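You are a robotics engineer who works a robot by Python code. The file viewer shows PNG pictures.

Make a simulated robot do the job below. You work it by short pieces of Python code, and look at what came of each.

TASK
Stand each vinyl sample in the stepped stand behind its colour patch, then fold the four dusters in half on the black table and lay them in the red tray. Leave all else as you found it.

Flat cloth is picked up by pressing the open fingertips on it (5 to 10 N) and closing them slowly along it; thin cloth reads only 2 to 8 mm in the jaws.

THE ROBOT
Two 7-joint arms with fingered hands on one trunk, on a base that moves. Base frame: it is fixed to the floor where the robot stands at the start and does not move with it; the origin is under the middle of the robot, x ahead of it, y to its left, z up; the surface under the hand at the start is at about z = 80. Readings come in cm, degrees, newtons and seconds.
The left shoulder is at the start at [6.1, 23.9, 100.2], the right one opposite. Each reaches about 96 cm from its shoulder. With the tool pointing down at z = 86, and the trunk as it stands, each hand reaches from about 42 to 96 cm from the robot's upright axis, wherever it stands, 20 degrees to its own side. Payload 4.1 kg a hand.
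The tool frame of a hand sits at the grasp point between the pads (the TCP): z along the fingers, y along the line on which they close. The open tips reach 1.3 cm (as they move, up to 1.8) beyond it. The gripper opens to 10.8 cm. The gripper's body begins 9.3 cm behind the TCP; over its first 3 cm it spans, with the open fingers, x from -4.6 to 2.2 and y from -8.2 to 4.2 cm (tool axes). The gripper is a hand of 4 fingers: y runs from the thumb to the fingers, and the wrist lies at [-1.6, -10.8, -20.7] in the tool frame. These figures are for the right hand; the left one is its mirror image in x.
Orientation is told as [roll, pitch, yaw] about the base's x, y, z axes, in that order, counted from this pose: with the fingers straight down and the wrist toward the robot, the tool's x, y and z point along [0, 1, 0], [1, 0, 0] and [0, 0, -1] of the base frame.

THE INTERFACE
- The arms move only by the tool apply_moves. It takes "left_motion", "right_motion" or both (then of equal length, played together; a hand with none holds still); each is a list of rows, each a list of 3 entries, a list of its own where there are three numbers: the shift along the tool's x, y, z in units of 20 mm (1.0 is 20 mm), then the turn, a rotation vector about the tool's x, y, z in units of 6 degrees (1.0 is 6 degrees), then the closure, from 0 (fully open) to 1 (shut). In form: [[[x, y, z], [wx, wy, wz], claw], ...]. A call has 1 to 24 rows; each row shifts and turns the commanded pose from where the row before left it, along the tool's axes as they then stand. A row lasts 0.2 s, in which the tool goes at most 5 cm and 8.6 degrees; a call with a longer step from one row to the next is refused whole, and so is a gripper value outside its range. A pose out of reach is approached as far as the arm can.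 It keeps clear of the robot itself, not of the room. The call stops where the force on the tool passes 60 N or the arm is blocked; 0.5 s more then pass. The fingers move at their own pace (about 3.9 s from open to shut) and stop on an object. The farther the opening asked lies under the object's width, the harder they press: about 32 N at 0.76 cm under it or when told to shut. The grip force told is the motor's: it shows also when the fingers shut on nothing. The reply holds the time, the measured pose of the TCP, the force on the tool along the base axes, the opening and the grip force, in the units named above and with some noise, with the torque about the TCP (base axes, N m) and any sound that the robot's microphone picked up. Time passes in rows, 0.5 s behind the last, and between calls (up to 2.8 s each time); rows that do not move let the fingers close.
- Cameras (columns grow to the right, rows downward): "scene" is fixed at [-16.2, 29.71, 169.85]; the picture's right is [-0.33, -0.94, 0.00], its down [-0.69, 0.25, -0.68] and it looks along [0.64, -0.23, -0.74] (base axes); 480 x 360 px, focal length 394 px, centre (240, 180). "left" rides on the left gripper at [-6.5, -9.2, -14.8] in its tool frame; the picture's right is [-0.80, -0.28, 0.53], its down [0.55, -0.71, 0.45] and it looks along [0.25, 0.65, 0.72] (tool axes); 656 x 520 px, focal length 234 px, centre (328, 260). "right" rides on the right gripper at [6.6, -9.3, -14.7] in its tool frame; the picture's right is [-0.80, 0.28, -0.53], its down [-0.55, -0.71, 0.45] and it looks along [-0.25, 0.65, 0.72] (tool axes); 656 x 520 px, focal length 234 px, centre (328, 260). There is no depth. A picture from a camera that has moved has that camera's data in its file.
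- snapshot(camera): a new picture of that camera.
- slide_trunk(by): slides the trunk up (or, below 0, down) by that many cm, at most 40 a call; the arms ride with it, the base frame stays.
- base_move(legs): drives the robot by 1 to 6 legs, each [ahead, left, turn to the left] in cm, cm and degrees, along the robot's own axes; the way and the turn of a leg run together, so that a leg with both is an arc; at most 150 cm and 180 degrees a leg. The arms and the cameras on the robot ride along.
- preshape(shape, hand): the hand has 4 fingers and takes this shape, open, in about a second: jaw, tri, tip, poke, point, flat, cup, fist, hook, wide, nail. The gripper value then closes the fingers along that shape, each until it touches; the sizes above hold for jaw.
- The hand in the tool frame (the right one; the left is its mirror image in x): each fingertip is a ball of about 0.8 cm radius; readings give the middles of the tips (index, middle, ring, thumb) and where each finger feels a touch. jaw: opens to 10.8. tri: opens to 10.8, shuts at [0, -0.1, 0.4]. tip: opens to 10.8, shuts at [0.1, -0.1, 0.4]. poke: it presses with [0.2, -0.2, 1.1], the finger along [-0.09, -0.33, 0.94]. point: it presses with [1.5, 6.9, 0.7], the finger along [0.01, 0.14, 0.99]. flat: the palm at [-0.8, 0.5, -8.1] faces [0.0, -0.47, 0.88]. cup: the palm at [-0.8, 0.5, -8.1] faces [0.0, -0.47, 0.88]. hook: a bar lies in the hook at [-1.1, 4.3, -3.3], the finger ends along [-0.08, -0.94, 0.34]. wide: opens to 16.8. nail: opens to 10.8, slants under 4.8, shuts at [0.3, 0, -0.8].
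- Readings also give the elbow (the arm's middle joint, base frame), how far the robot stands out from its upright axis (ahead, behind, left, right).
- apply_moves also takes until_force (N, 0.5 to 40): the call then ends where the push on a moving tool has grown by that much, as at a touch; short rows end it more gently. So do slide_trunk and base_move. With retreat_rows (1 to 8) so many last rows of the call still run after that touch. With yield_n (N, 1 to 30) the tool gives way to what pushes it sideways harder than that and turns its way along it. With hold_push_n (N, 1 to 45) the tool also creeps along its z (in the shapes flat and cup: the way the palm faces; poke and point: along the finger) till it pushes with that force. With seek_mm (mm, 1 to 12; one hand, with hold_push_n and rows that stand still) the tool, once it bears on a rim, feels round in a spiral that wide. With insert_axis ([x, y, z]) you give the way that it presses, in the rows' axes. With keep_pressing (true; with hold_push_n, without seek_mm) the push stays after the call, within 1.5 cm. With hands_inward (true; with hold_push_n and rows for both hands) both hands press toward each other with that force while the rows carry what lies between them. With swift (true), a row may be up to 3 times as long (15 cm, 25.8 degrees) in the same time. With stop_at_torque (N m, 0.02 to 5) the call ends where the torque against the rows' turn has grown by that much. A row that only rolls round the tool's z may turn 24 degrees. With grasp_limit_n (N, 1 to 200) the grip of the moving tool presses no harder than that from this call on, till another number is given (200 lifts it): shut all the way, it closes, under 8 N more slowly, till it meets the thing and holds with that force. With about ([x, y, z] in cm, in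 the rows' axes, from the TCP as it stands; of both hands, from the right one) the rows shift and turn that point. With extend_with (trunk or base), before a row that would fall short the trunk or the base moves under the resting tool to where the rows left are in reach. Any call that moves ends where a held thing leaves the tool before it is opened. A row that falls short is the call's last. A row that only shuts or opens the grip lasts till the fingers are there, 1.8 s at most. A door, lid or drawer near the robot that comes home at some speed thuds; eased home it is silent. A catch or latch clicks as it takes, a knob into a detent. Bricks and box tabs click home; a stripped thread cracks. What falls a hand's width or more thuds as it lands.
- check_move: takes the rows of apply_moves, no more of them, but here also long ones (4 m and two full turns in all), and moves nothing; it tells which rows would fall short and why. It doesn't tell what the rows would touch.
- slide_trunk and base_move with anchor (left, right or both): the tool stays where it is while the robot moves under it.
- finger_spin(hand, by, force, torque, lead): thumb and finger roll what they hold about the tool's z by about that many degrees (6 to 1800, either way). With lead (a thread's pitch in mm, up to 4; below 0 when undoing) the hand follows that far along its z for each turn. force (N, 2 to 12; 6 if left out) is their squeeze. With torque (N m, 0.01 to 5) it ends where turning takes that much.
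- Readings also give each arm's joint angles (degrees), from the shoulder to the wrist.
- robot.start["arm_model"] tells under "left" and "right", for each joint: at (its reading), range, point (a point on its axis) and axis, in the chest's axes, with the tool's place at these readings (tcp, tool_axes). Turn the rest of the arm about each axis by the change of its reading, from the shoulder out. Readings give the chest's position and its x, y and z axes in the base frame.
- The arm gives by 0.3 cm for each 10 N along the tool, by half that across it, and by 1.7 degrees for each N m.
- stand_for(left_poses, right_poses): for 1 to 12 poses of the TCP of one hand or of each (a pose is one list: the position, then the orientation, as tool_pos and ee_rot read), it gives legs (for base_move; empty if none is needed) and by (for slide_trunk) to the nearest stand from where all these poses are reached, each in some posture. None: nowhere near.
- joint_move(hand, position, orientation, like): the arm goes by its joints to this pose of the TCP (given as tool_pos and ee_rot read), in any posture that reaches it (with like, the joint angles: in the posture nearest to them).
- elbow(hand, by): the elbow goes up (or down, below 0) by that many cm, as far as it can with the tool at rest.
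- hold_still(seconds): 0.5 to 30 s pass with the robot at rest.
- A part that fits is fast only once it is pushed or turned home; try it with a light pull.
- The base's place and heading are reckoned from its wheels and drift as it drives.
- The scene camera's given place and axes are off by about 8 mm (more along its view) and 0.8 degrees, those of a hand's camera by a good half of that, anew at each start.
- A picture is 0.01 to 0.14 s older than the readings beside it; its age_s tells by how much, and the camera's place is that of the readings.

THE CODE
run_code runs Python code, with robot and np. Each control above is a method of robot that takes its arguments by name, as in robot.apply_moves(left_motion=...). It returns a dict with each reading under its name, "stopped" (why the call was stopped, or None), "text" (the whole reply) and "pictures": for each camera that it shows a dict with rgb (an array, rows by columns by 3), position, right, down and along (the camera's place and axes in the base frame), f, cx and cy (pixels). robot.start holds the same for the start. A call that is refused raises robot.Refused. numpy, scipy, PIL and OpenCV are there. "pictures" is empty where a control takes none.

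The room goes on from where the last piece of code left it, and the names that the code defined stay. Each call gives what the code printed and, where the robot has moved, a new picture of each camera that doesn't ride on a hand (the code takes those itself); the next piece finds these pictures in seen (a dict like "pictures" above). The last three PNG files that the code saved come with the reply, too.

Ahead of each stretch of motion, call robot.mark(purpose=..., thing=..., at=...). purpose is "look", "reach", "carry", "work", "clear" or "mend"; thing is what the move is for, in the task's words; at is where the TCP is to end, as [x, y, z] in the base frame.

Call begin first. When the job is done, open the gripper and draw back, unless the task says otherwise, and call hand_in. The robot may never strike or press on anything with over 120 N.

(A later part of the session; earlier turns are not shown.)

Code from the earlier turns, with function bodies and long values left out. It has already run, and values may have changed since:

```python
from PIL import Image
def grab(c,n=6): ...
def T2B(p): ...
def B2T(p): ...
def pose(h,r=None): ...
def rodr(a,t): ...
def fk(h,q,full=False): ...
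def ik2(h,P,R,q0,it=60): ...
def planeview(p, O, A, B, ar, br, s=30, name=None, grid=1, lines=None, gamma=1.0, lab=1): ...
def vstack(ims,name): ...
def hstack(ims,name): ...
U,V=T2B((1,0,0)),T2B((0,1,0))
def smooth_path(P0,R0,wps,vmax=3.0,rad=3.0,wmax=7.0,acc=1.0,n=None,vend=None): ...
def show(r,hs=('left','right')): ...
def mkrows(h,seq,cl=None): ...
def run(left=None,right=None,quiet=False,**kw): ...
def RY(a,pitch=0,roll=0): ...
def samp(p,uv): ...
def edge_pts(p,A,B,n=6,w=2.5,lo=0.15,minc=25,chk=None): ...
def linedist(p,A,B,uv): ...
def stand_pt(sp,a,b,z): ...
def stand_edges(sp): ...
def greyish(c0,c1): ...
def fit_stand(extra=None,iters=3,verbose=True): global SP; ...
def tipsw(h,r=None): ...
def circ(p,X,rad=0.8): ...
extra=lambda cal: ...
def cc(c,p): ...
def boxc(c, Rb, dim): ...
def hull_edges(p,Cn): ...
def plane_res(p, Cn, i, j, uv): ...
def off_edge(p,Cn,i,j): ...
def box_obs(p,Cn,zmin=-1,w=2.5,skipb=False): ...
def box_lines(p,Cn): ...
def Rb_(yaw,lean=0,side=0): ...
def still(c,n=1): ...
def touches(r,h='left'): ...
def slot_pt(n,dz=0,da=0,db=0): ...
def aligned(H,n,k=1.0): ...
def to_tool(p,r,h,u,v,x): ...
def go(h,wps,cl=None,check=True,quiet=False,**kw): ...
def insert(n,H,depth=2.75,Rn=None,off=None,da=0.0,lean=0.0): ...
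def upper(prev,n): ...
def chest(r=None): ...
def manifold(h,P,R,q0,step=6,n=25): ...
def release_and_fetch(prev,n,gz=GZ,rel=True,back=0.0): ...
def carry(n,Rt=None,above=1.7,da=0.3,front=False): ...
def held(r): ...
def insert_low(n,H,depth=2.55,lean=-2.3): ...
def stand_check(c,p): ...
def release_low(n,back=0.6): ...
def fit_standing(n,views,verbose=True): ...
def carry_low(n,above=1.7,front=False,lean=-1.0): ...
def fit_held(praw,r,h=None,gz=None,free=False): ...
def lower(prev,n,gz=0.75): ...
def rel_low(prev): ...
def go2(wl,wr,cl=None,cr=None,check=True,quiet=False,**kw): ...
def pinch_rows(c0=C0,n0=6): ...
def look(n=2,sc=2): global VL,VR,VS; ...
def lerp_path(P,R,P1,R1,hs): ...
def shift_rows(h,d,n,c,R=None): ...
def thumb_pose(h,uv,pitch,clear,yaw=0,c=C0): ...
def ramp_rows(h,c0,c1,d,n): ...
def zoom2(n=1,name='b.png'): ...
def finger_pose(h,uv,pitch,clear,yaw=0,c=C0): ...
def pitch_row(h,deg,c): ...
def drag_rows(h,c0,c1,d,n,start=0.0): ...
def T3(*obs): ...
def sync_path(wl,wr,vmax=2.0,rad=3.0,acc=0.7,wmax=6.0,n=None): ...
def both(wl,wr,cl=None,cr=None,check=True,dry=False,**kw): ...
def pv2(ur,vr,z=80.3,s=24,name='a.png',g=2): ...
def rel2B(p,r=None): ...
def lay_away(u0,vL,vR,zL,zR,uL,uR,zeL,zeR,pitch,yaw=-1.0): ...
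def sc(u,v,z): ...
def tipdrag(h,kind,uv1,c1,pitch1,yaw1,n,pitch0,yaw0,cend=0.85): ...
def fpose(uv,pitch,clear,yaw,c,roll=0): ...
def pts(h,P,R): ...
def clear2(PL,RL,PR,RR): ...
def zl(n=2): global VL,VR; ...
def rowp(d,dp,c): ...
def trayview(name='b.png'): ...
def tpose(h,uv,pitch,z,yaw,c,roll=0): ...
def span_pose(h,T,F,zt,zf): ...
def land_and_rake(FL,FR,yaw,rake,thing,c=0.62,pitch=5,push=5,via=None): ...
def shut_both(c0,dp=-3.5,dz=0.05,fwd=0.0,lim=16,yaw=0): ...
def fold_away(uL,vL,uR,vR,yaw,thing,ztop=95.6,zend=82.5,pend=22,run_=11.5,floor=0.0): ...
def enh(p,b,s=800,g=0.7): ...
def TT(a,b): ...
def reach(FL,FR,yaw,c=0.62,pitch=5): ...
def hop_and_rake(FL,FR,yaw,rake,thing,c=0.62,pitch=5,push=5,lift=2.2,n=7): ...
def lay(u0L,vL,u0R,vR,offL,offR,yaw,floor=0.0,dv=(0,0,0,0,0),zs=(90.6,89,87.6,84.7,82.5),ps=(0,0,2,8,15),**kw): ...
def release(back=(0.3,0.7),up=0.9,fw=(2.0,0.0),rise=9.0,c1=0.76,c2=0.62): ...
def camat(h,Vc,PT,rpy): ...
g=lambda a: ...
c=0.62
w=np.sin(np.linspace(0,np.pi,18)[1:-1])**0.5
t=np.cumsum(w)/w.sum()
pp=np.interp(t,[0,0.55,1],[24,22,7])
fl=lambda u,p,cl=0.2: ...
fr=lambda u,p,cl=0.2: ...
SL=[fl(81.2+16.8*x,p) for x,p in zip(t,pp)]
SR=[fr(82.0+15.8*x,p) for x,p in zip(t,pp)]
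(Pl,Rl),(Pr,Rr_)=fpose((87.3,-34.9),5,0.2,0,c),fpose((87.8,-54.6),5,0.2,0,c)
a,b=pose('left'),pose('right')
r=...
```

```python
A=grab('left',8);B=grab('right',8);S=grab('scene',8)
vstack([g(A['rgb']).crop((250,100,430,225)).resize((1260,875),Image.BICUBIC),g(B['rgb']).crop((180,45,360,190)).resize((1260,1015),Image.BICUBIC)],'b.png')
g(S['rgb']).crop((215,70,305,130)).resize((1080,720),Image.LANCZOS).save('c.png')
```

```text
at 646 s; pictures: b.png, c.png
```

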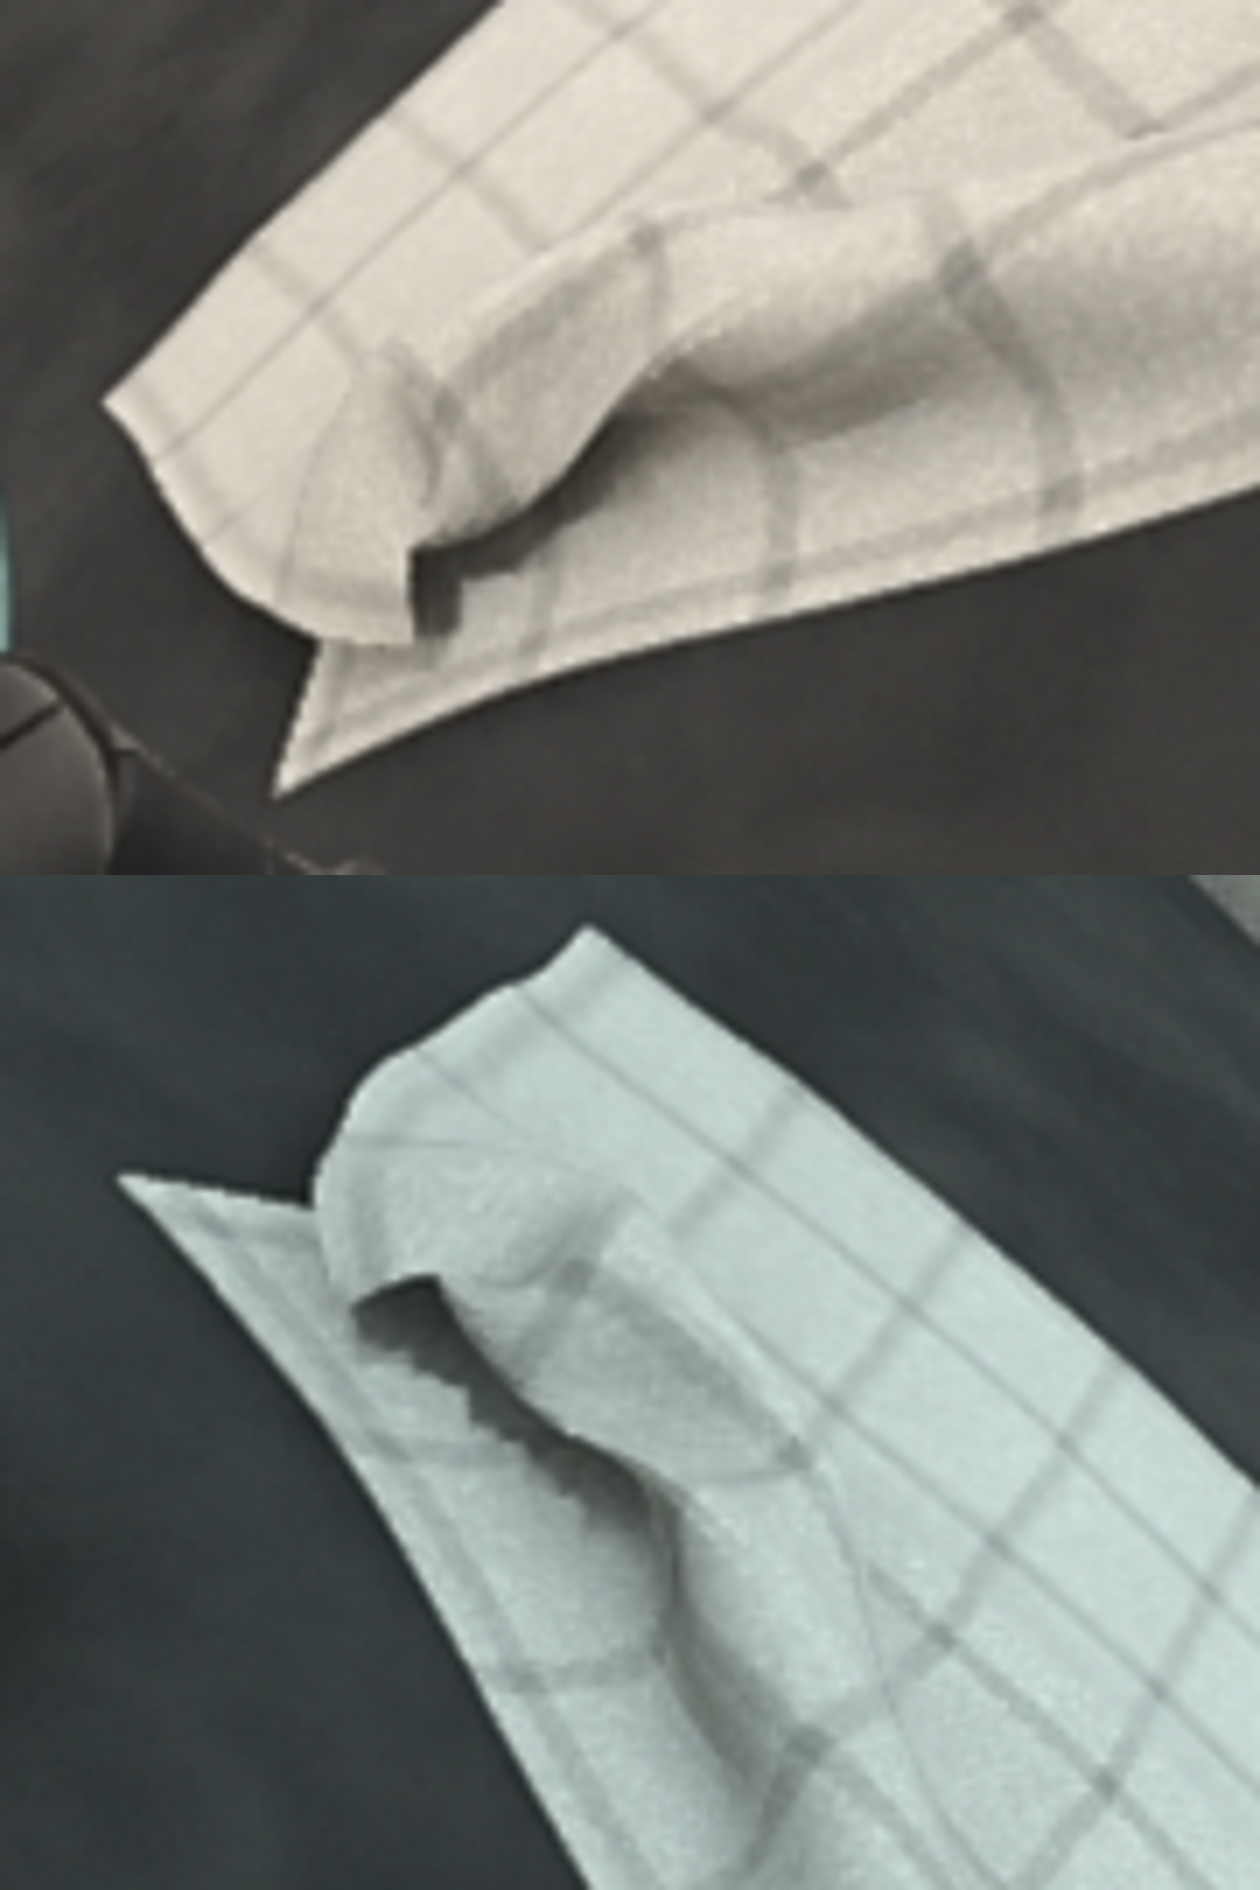

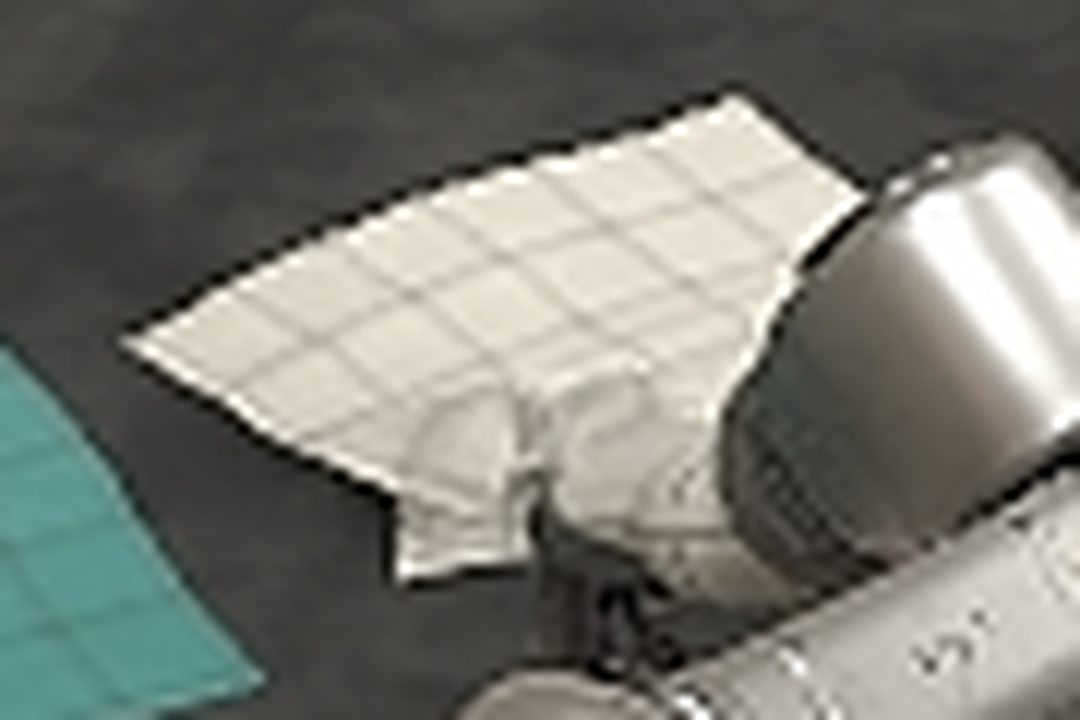

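```python
Pl,Rl=fpose((81.2,-38.6),5,0.15,-12,c)
Pr,Rr_=fpose((86,-57.5),5,5.0,0,c)
d=T2B([72.0,-36.9,0])-T2B([81.2,-38.6,0])
print(clear2(Pl,Rl,Pr,Rr_),clear2(Pl+d,Rl,Pr,Rr_))
a,b=pose('left'),pose('right')
robot.mark(purpose='mend',thing='white duster',at=[float(x) for x in Pl+d])
r=both([(a[0]+[0,0,2.6],a[1]),(Pl+[0,0,2.4]-0.8*U,Rl),(Pl,Rl)],[(b[0]+[0,0,3],b[1]),(Pr-2*U,Rr_),(Pr,Rr_)],c,c,vmax=2.0,acc=0.6,rad=1.8)
if r['stopped'] is None and abs(r['left_wrist_force'][2])<12:
    r=run(left=still(c,4)+shift_rows('left',d,12,c),hold_push_n=7)
look(2); pv2((66,100),(-62,-29),z=80.2,s=22,name='b.png',g=2)
```

```text
(5.5, 'cam', 'cam') (11.8, 'palm', 'cam')
t 649.4 stopped: None
left T [ 78.43 -38.09  81.55] rot [0.2, 5.2, 1.2] F [-0.8, -0.7, 4.5] w 3.96 gf 0.0 q [84, 72, -85, 118, 65, -59, 63]
right T [ 83.02 -57.46  86.28] rot [0.1, 5.5, 13.2] F [-0.8, -0.6, -1.6] w 4.12 gf 0.0 q [99, 31, -80, 70, -104, 73, -118]
t 653.0 stopped: None
left T [ 69.33 -36.35  81.54] rot [0.3, 4.9, 1.2] F [1.3, -0.5, 3.2] w 3.96 gf 0.0 q [80, 82, -84, 136, 60, -61, 71]
  | left_touch: [[-1.23, 2.95, 1.26], -, -, -]
at 653 s; pictures: scene, a.png, b.png
```

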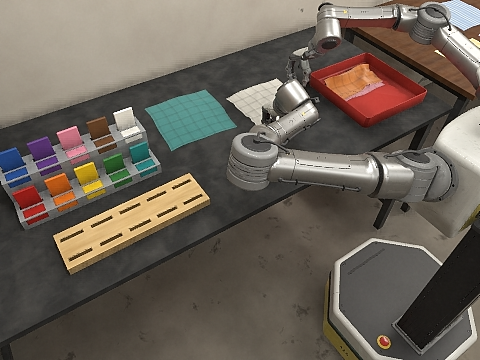

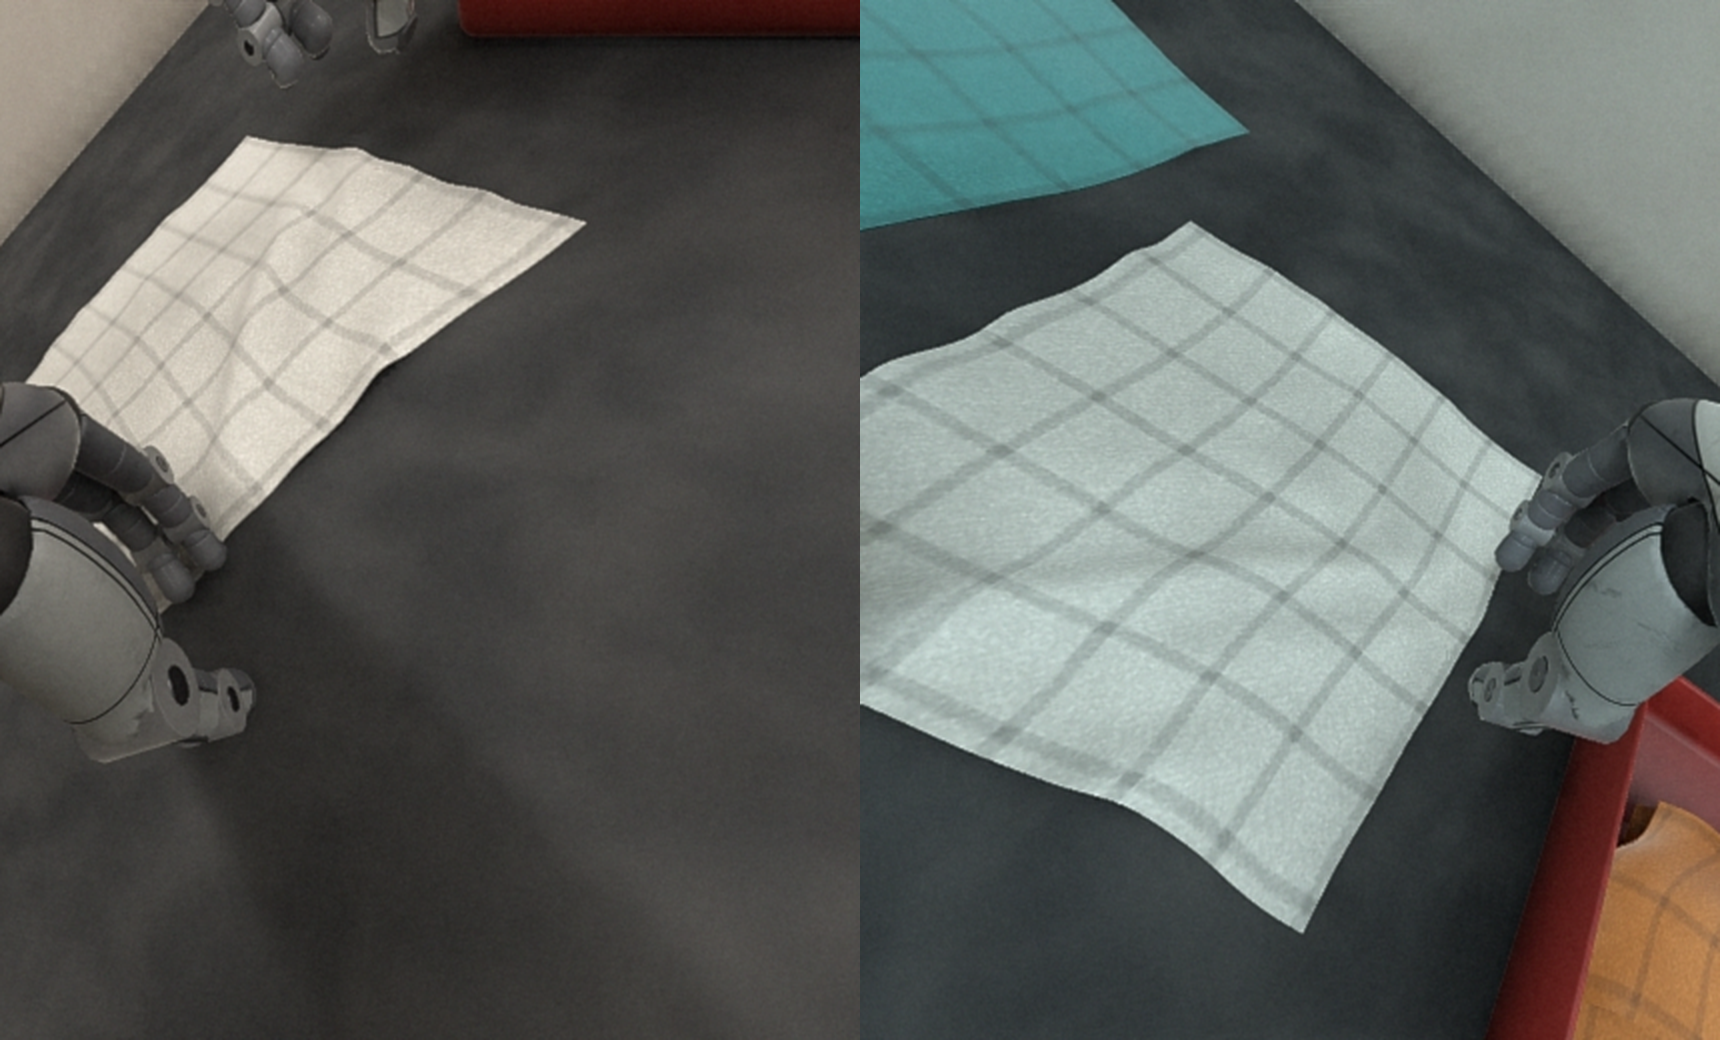

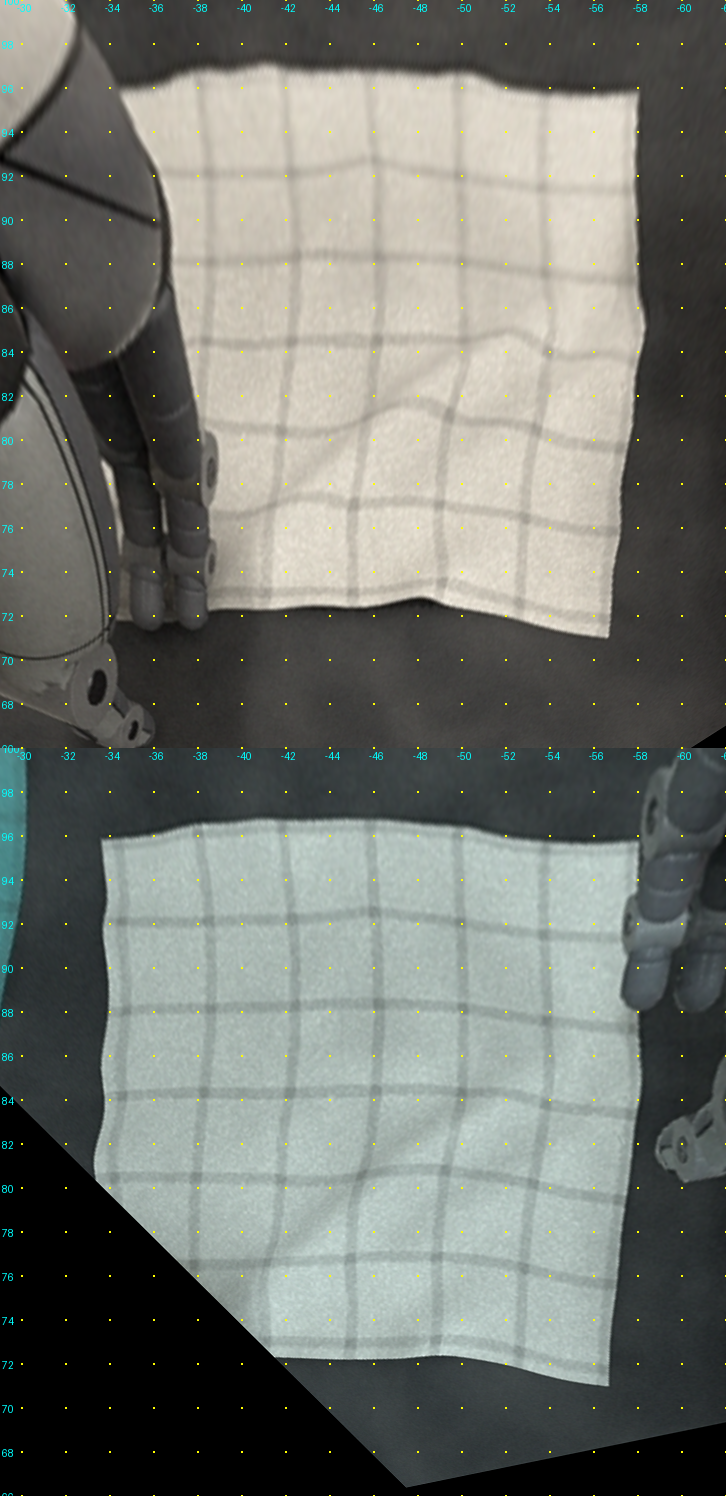

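```python
yo=-1.5
Pl,Rl=fpose((86.15,-35.9),5,0.2,yo,c);Pr,Rr_=fpose((85.75,-55.9),5,0.2,yo,c)
a,b=pose('left'),pose('right')
robot.mark(purpose='reach',thing='white duster',at=[float(x) for x in Pl])
r=both([(a[0]+[0,0,2.6],a[1]),(Pl+[0,0,2.4],Rl),(Pl,Rl)],[(b[0],b[1]),(Pr+[0,0,2.4],Rr_),(Pr,Rr_)],c,c,vmax=2.2,acc=0.6,rad=1.8)
if r['stopped'] is None and max(abs(r['left_wrist_force'][2]),abs(r['right_wrist_force'][2]))<12:
    d=-2.7*(RY(yo,0)@[0,1,0])
    robot.mark(purpose='work',thing='white duster',at=[float(x) for x in Pl+d])
    r=run(left=still(c,4)+shift_rows('left',d,7,c),right=still(c,4)+shift_rows('right',d,7,c),hold_push_n=5)
    print(r['left_fingertips'],r['right_fingertips'])
look(2); zoom2(2); pv2((68,98),(-62,-29),z=80.2,s=24,name='c.png',g=2)
```

```text
t 656.0 stopped: None
left T [ 83.3  -35.87  81.54] rot [-0.2, 5.1, 11.7] F [-2.1, 0.5, 4.7] w 4.03 gf 0.0 q [83, 68, -84, 109, 65, -62, 67]
right T [ 82.95 -55.82  81.6 ] rot [0.1, 4.9, 12.2] F [-0.1, -0.3, 0.6] w 4.12 gf 0.0 q [97, 28, -82, 69, -107, 71, -114]
t 658.6 stopped: None
left T [ 80.63 -35.79  81.63] rot [-0.1, 5.2, 11.6] F [-0.2, 2.3, 2.9] w 3.89 gf 0.0 q [82, 70, -83, 114, 64, -63, 70]
right T [ 80.41 -55.8   81.57] rot [0.0, 4.3, 12.2] F [4.4, -0.9, 3.3] w 4.19 gf 0.0 q [98, 30, -83, 76, -109, 72, -108]
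[[-0.92, 2.87, 0.5], [0.93, 2.78, 0.41], [2.65, -0.75, -6.02], [0.19, -2.84, 0.29]] [[0.87, 2.76, 0.4], [-0.91, 3.11, 0.48], [-2.72, -0.71, -6.0], [-0.19, -2.89, 0.27]]
at 659 s; pictures: scene, a.png, b.png, c.png
```

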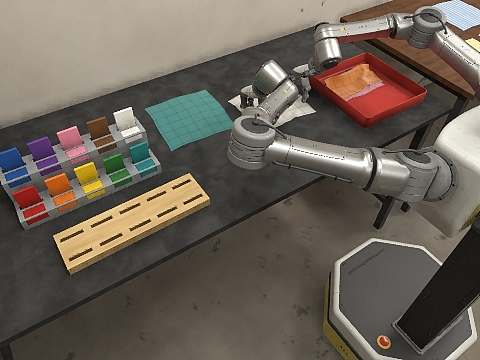

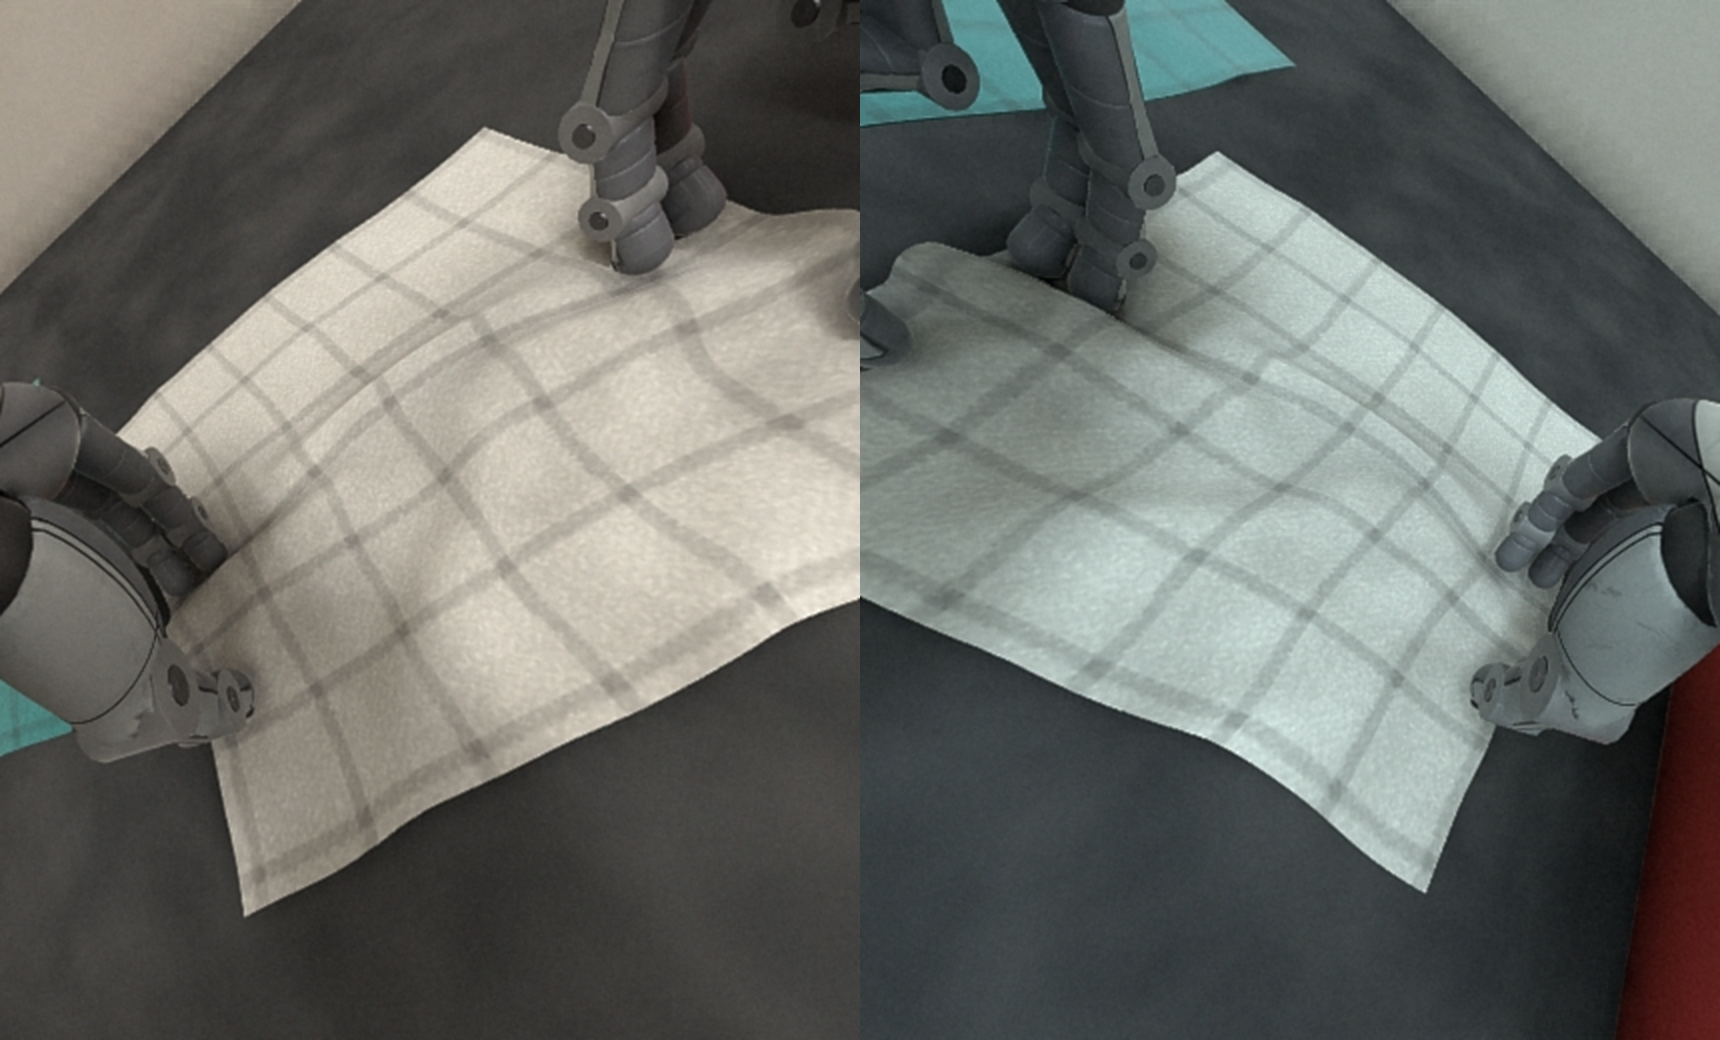

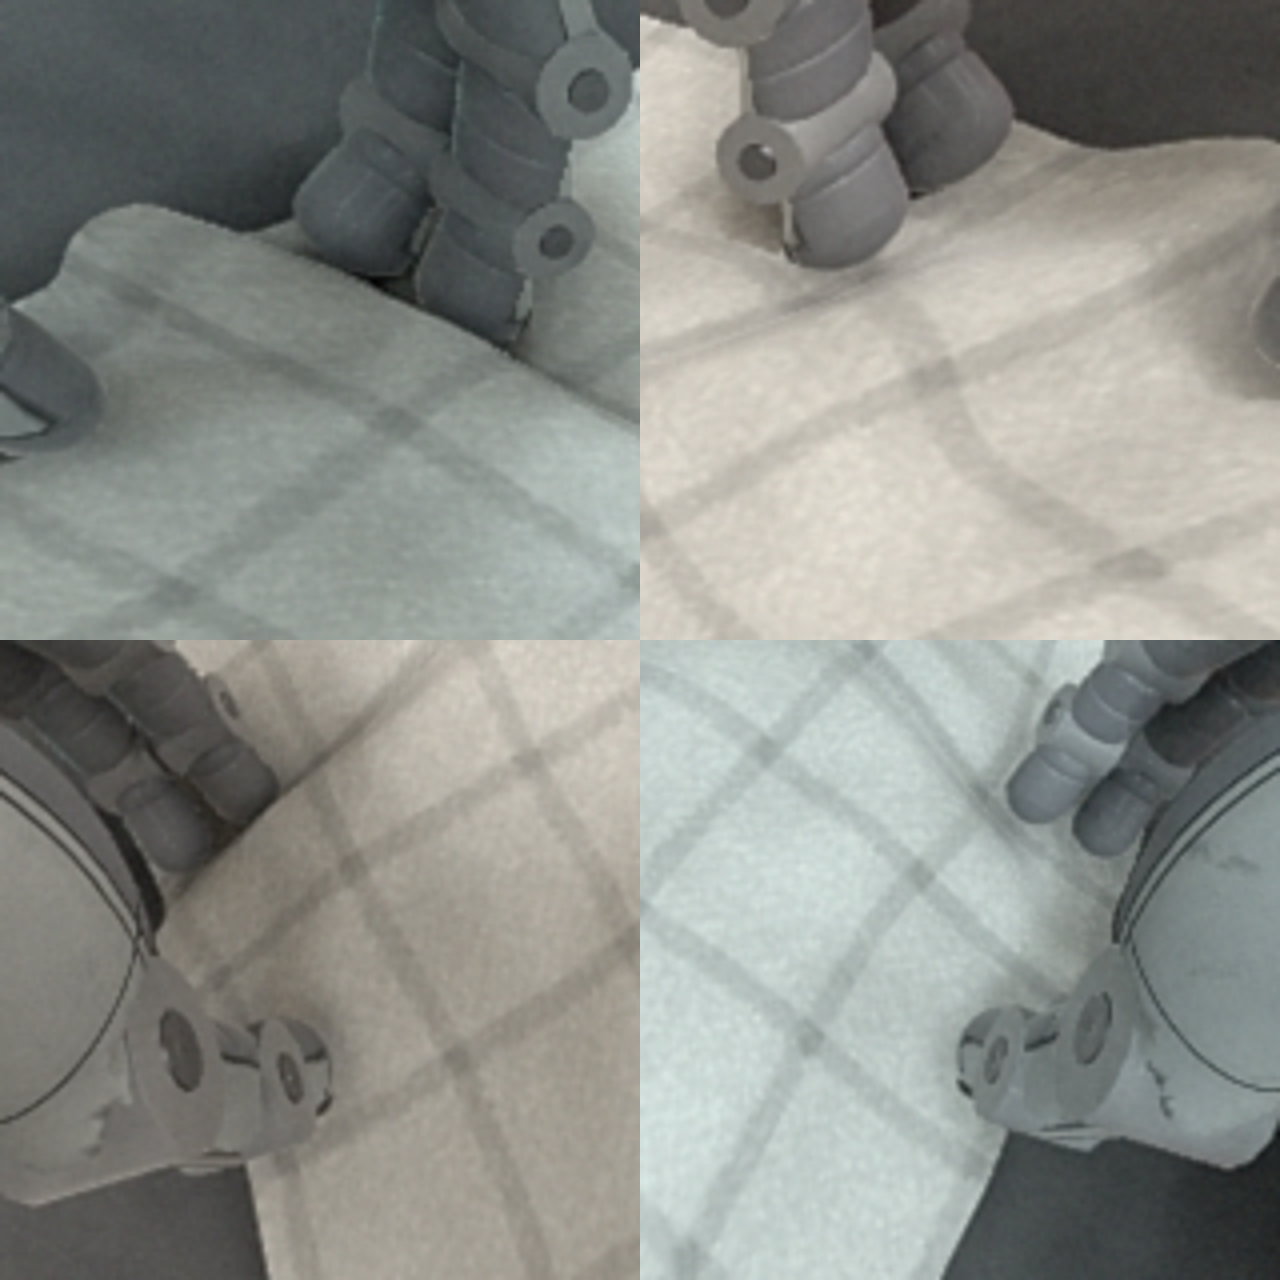

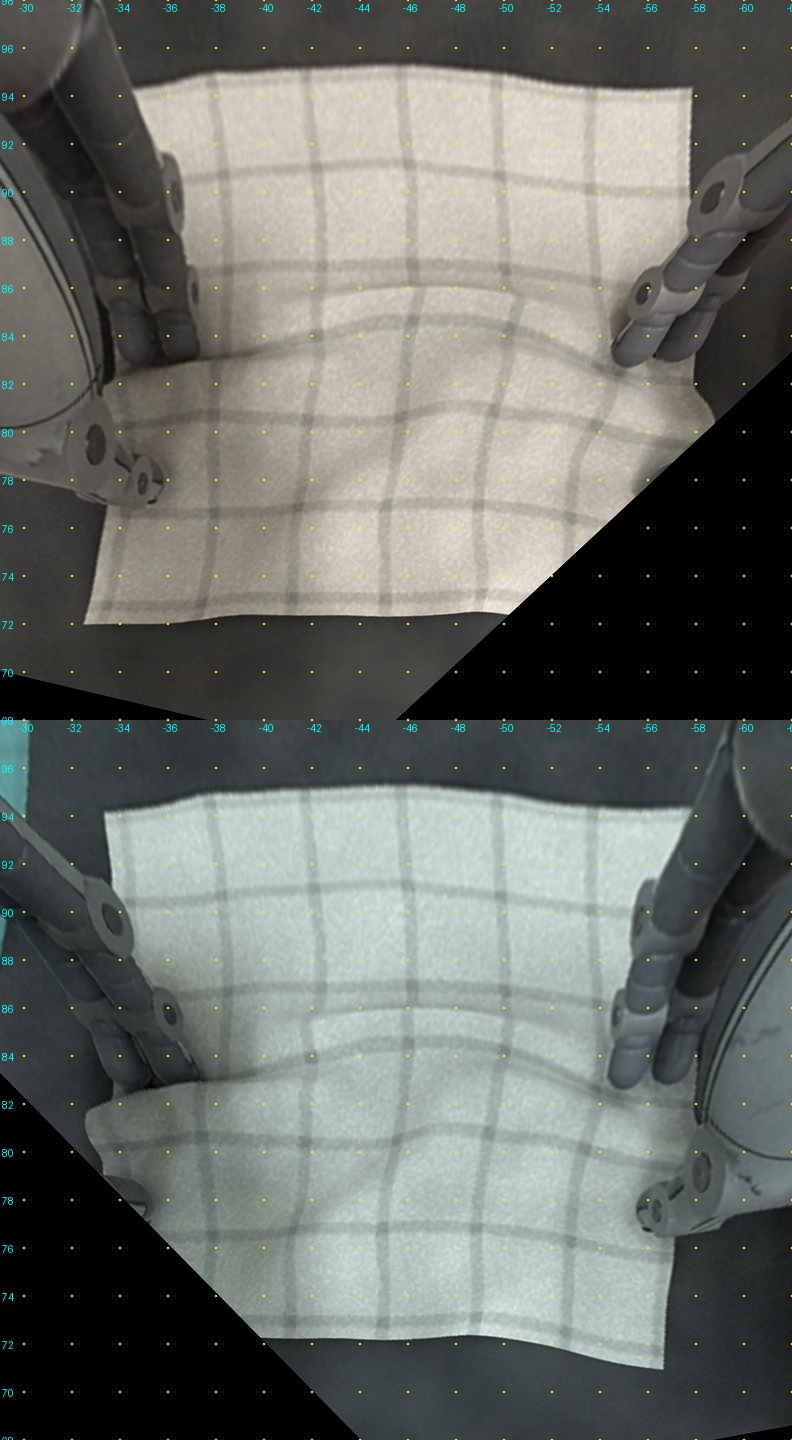

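```python
y_=RY(yo,0)@[0,1,0]
robot.mark(purpose='mend',thing='white duster',at=[float(x) for x in pose('left')[0]+2.9*y_])
r=run(left=still(c,2)+shift_rows('left',2.9*y_,6,c),right=still(c,2)+shift_rows('right',2.9*y_,6,c),hold_push_n=5)
Pl,Rl=fpose((88.5,-36.0),5,0.2,yo,c);Pr,Rr_=fpose((88.1,-55.9),5,0.2,yo,c)
a,b=pose('left'),pose('right')
r=both([(a[0]+[0,0,1.3],a[1]),(Pl+[0,0,1.3],Rl),(Pl,Rl)],[(b[0]+[0,0,1.3],b[1]),(Pr+[0,0,1.3],Rr_),(Pr,Rr_)],c,c,vmax=1.2,acc=0.6,rad=0.9)
look(2); pv2((68,98),(-62,-29),z=80.2,s=24,name='c.png',g=2)
```

```text
t 660.9 stopped: None
left T [ 83.24 -35.91  81.55] rot [-0.3, 5.1, 11.6] F [-5.2, -1.2, 9.8] w 3.99 gf 0.1 q [82, 67, -83, 108, 65, -62, 67]
right T [ 82.94 -55.75  81.52] rot [0.2, 4.6, 12.3] F [-6.9, -1.1, 7.3] w 3.96 gf 0.0 q [97, 28, -82, 69, -108, 70, -114]
t 662.6 stopped: None
left T [ 86.01 -35.86  81.62] rot [0.1, 4.9, 11.8] F [1.0, 2.0, 5.4] w 4.03 gf 0.1 q [82, 64, -82, 102, 66, -62, 64]
right T [ 85.57 -55.85  81.53] rot [0.1, 4.6, 11.7] F [-0.3, 1.0, 6.4] w 4.26 gf 0.2 q [97, 26, -82, 63, -107, 70, -118]
at 663 s; pictures: scene, a.png, c.png
```

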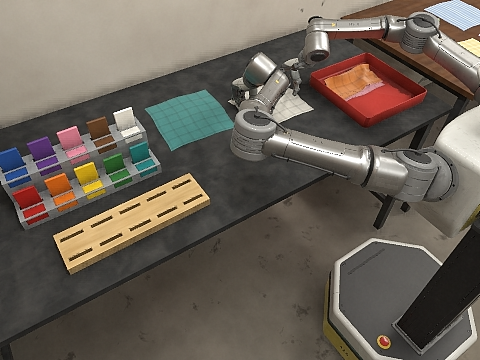

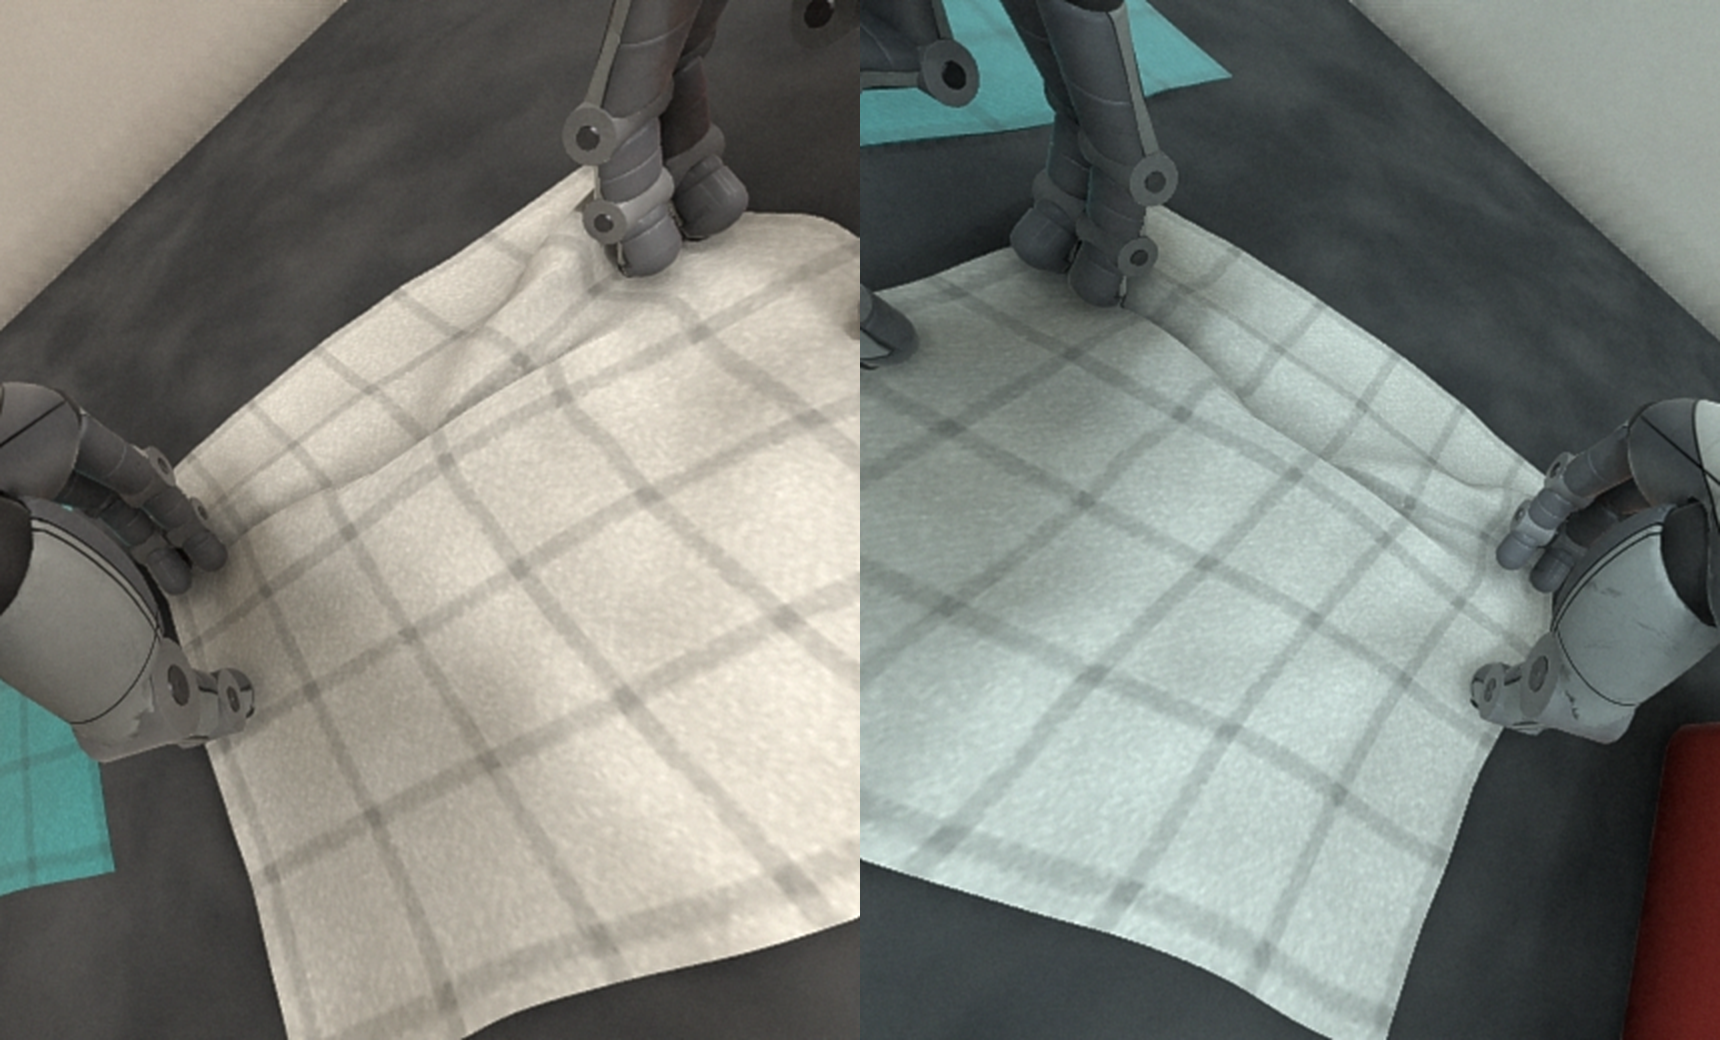

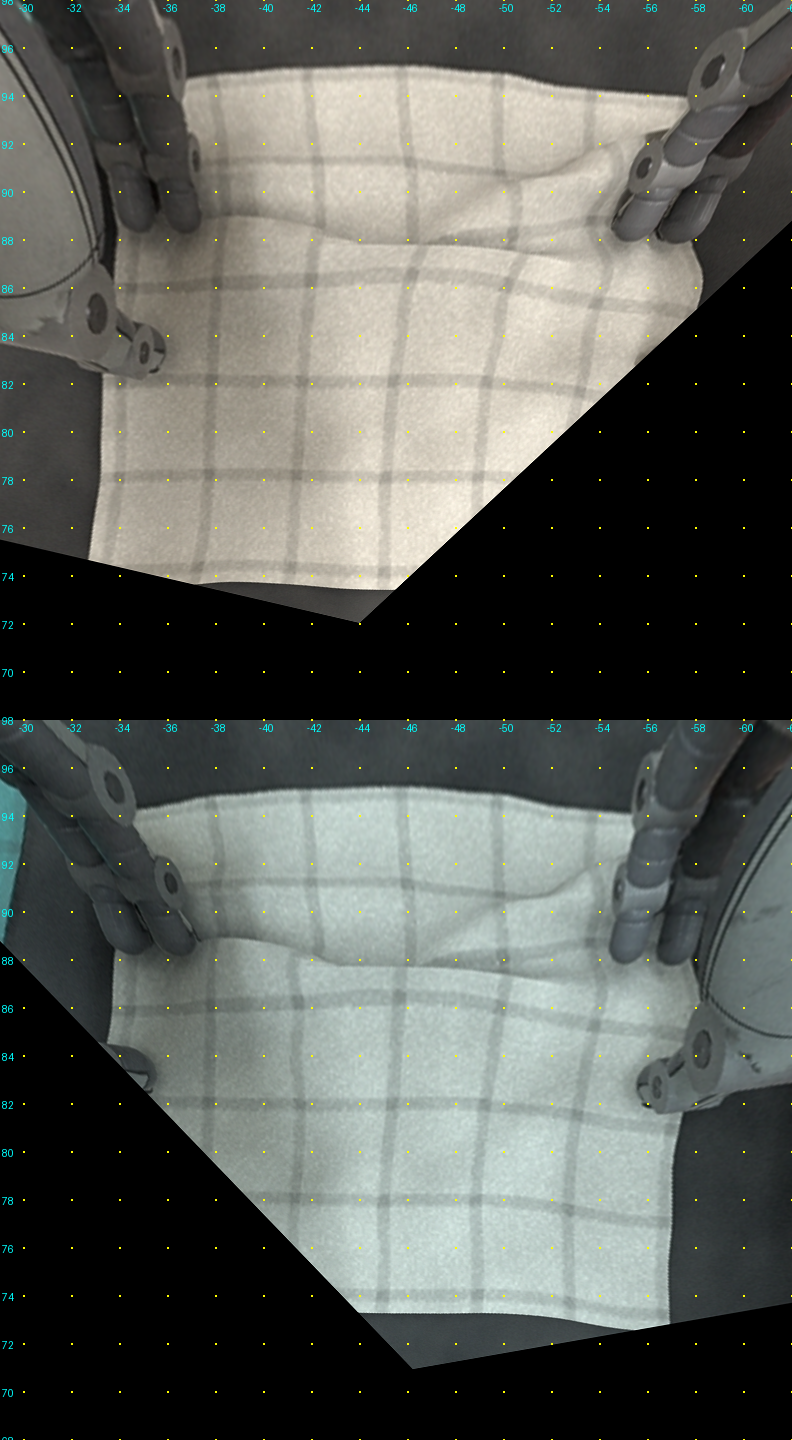

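```python
Pl,Rl=fpose((93.1,-36.3),7,0.2,yo,c);Pr,Rr_=fpose((93.0,-55.9),7,0.2,yo,c)
a,b=pose('left'),pose('right')
robot.mark(purpose='mend',thing='white duster',at=[float(x) for x in Pl+3.9*y_])
r=both([(a[0]+[0,0,2.4],a[1]),(Pl+[0,0,2.2],RY(yo,14)),(fpose((93.1,-36.3),14,0.2,yo,c))],[(b[0]+[0,0,2.4],b[1]),(Pr+[0,0,2.2],RY(yo,14)),(fpose((93.0,-55.9),14,0.2,yo,c))],c,c,vmax=1.5,acc=0.6,rad=1.3)
if r['stopped'] is None:
    r=run(left=still(c,4)+shift_rows('left',4.0*y_,7,c),right=still(c,4)+shift_rows('right',4.0*y_,7,c),hold_push_n=6)
look(2); pv2((68,100),(-62,-29),z=80.2,s=24,name='c.png',g=2)
```

```text
t 664.7 stopped: None
left T [ 90.42 -36.2   81.98] rot [0.0, 14.2, 11.7] F [-0.5, 1.0, 2.5] w 3.99 gf 0.0 q [87, 55, -83, 82, 82, -67, 48]
right T [ 90.47 -55.86  81.94] rot [-0.2, 14.4, 11.7] F [1.2, 0.1, 6.7] w 4.16 gf 0.0 q [96, 14, -77, 30, -97, 73, -143]
t 667.0 stopped: None
left T [ 93.03 -36.32  81.81] rot [-0.1, 14.2, 11.6] F [-7.1, -1.2, 10.8] w 3.73 gf 0.0 q [87, 50, -82, 72, 84, -67, 42]
right T [ 92.94 -55.87  81.88] rot [0.0, 14.5, 11.9] F [-6.4, -3.4, 10.9] w 3.86 gf 0.0 q [98, 2, -74, 2, -94, 71, -160]
  | right hand out of reach, approached as far as the arm can: row 9 (row 9: joint 4 at its end (1 is at the shoulder); short by 0.2 cm and 0.0 degrees)
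at 667 s; pictures: scene, a.png, c.png
```

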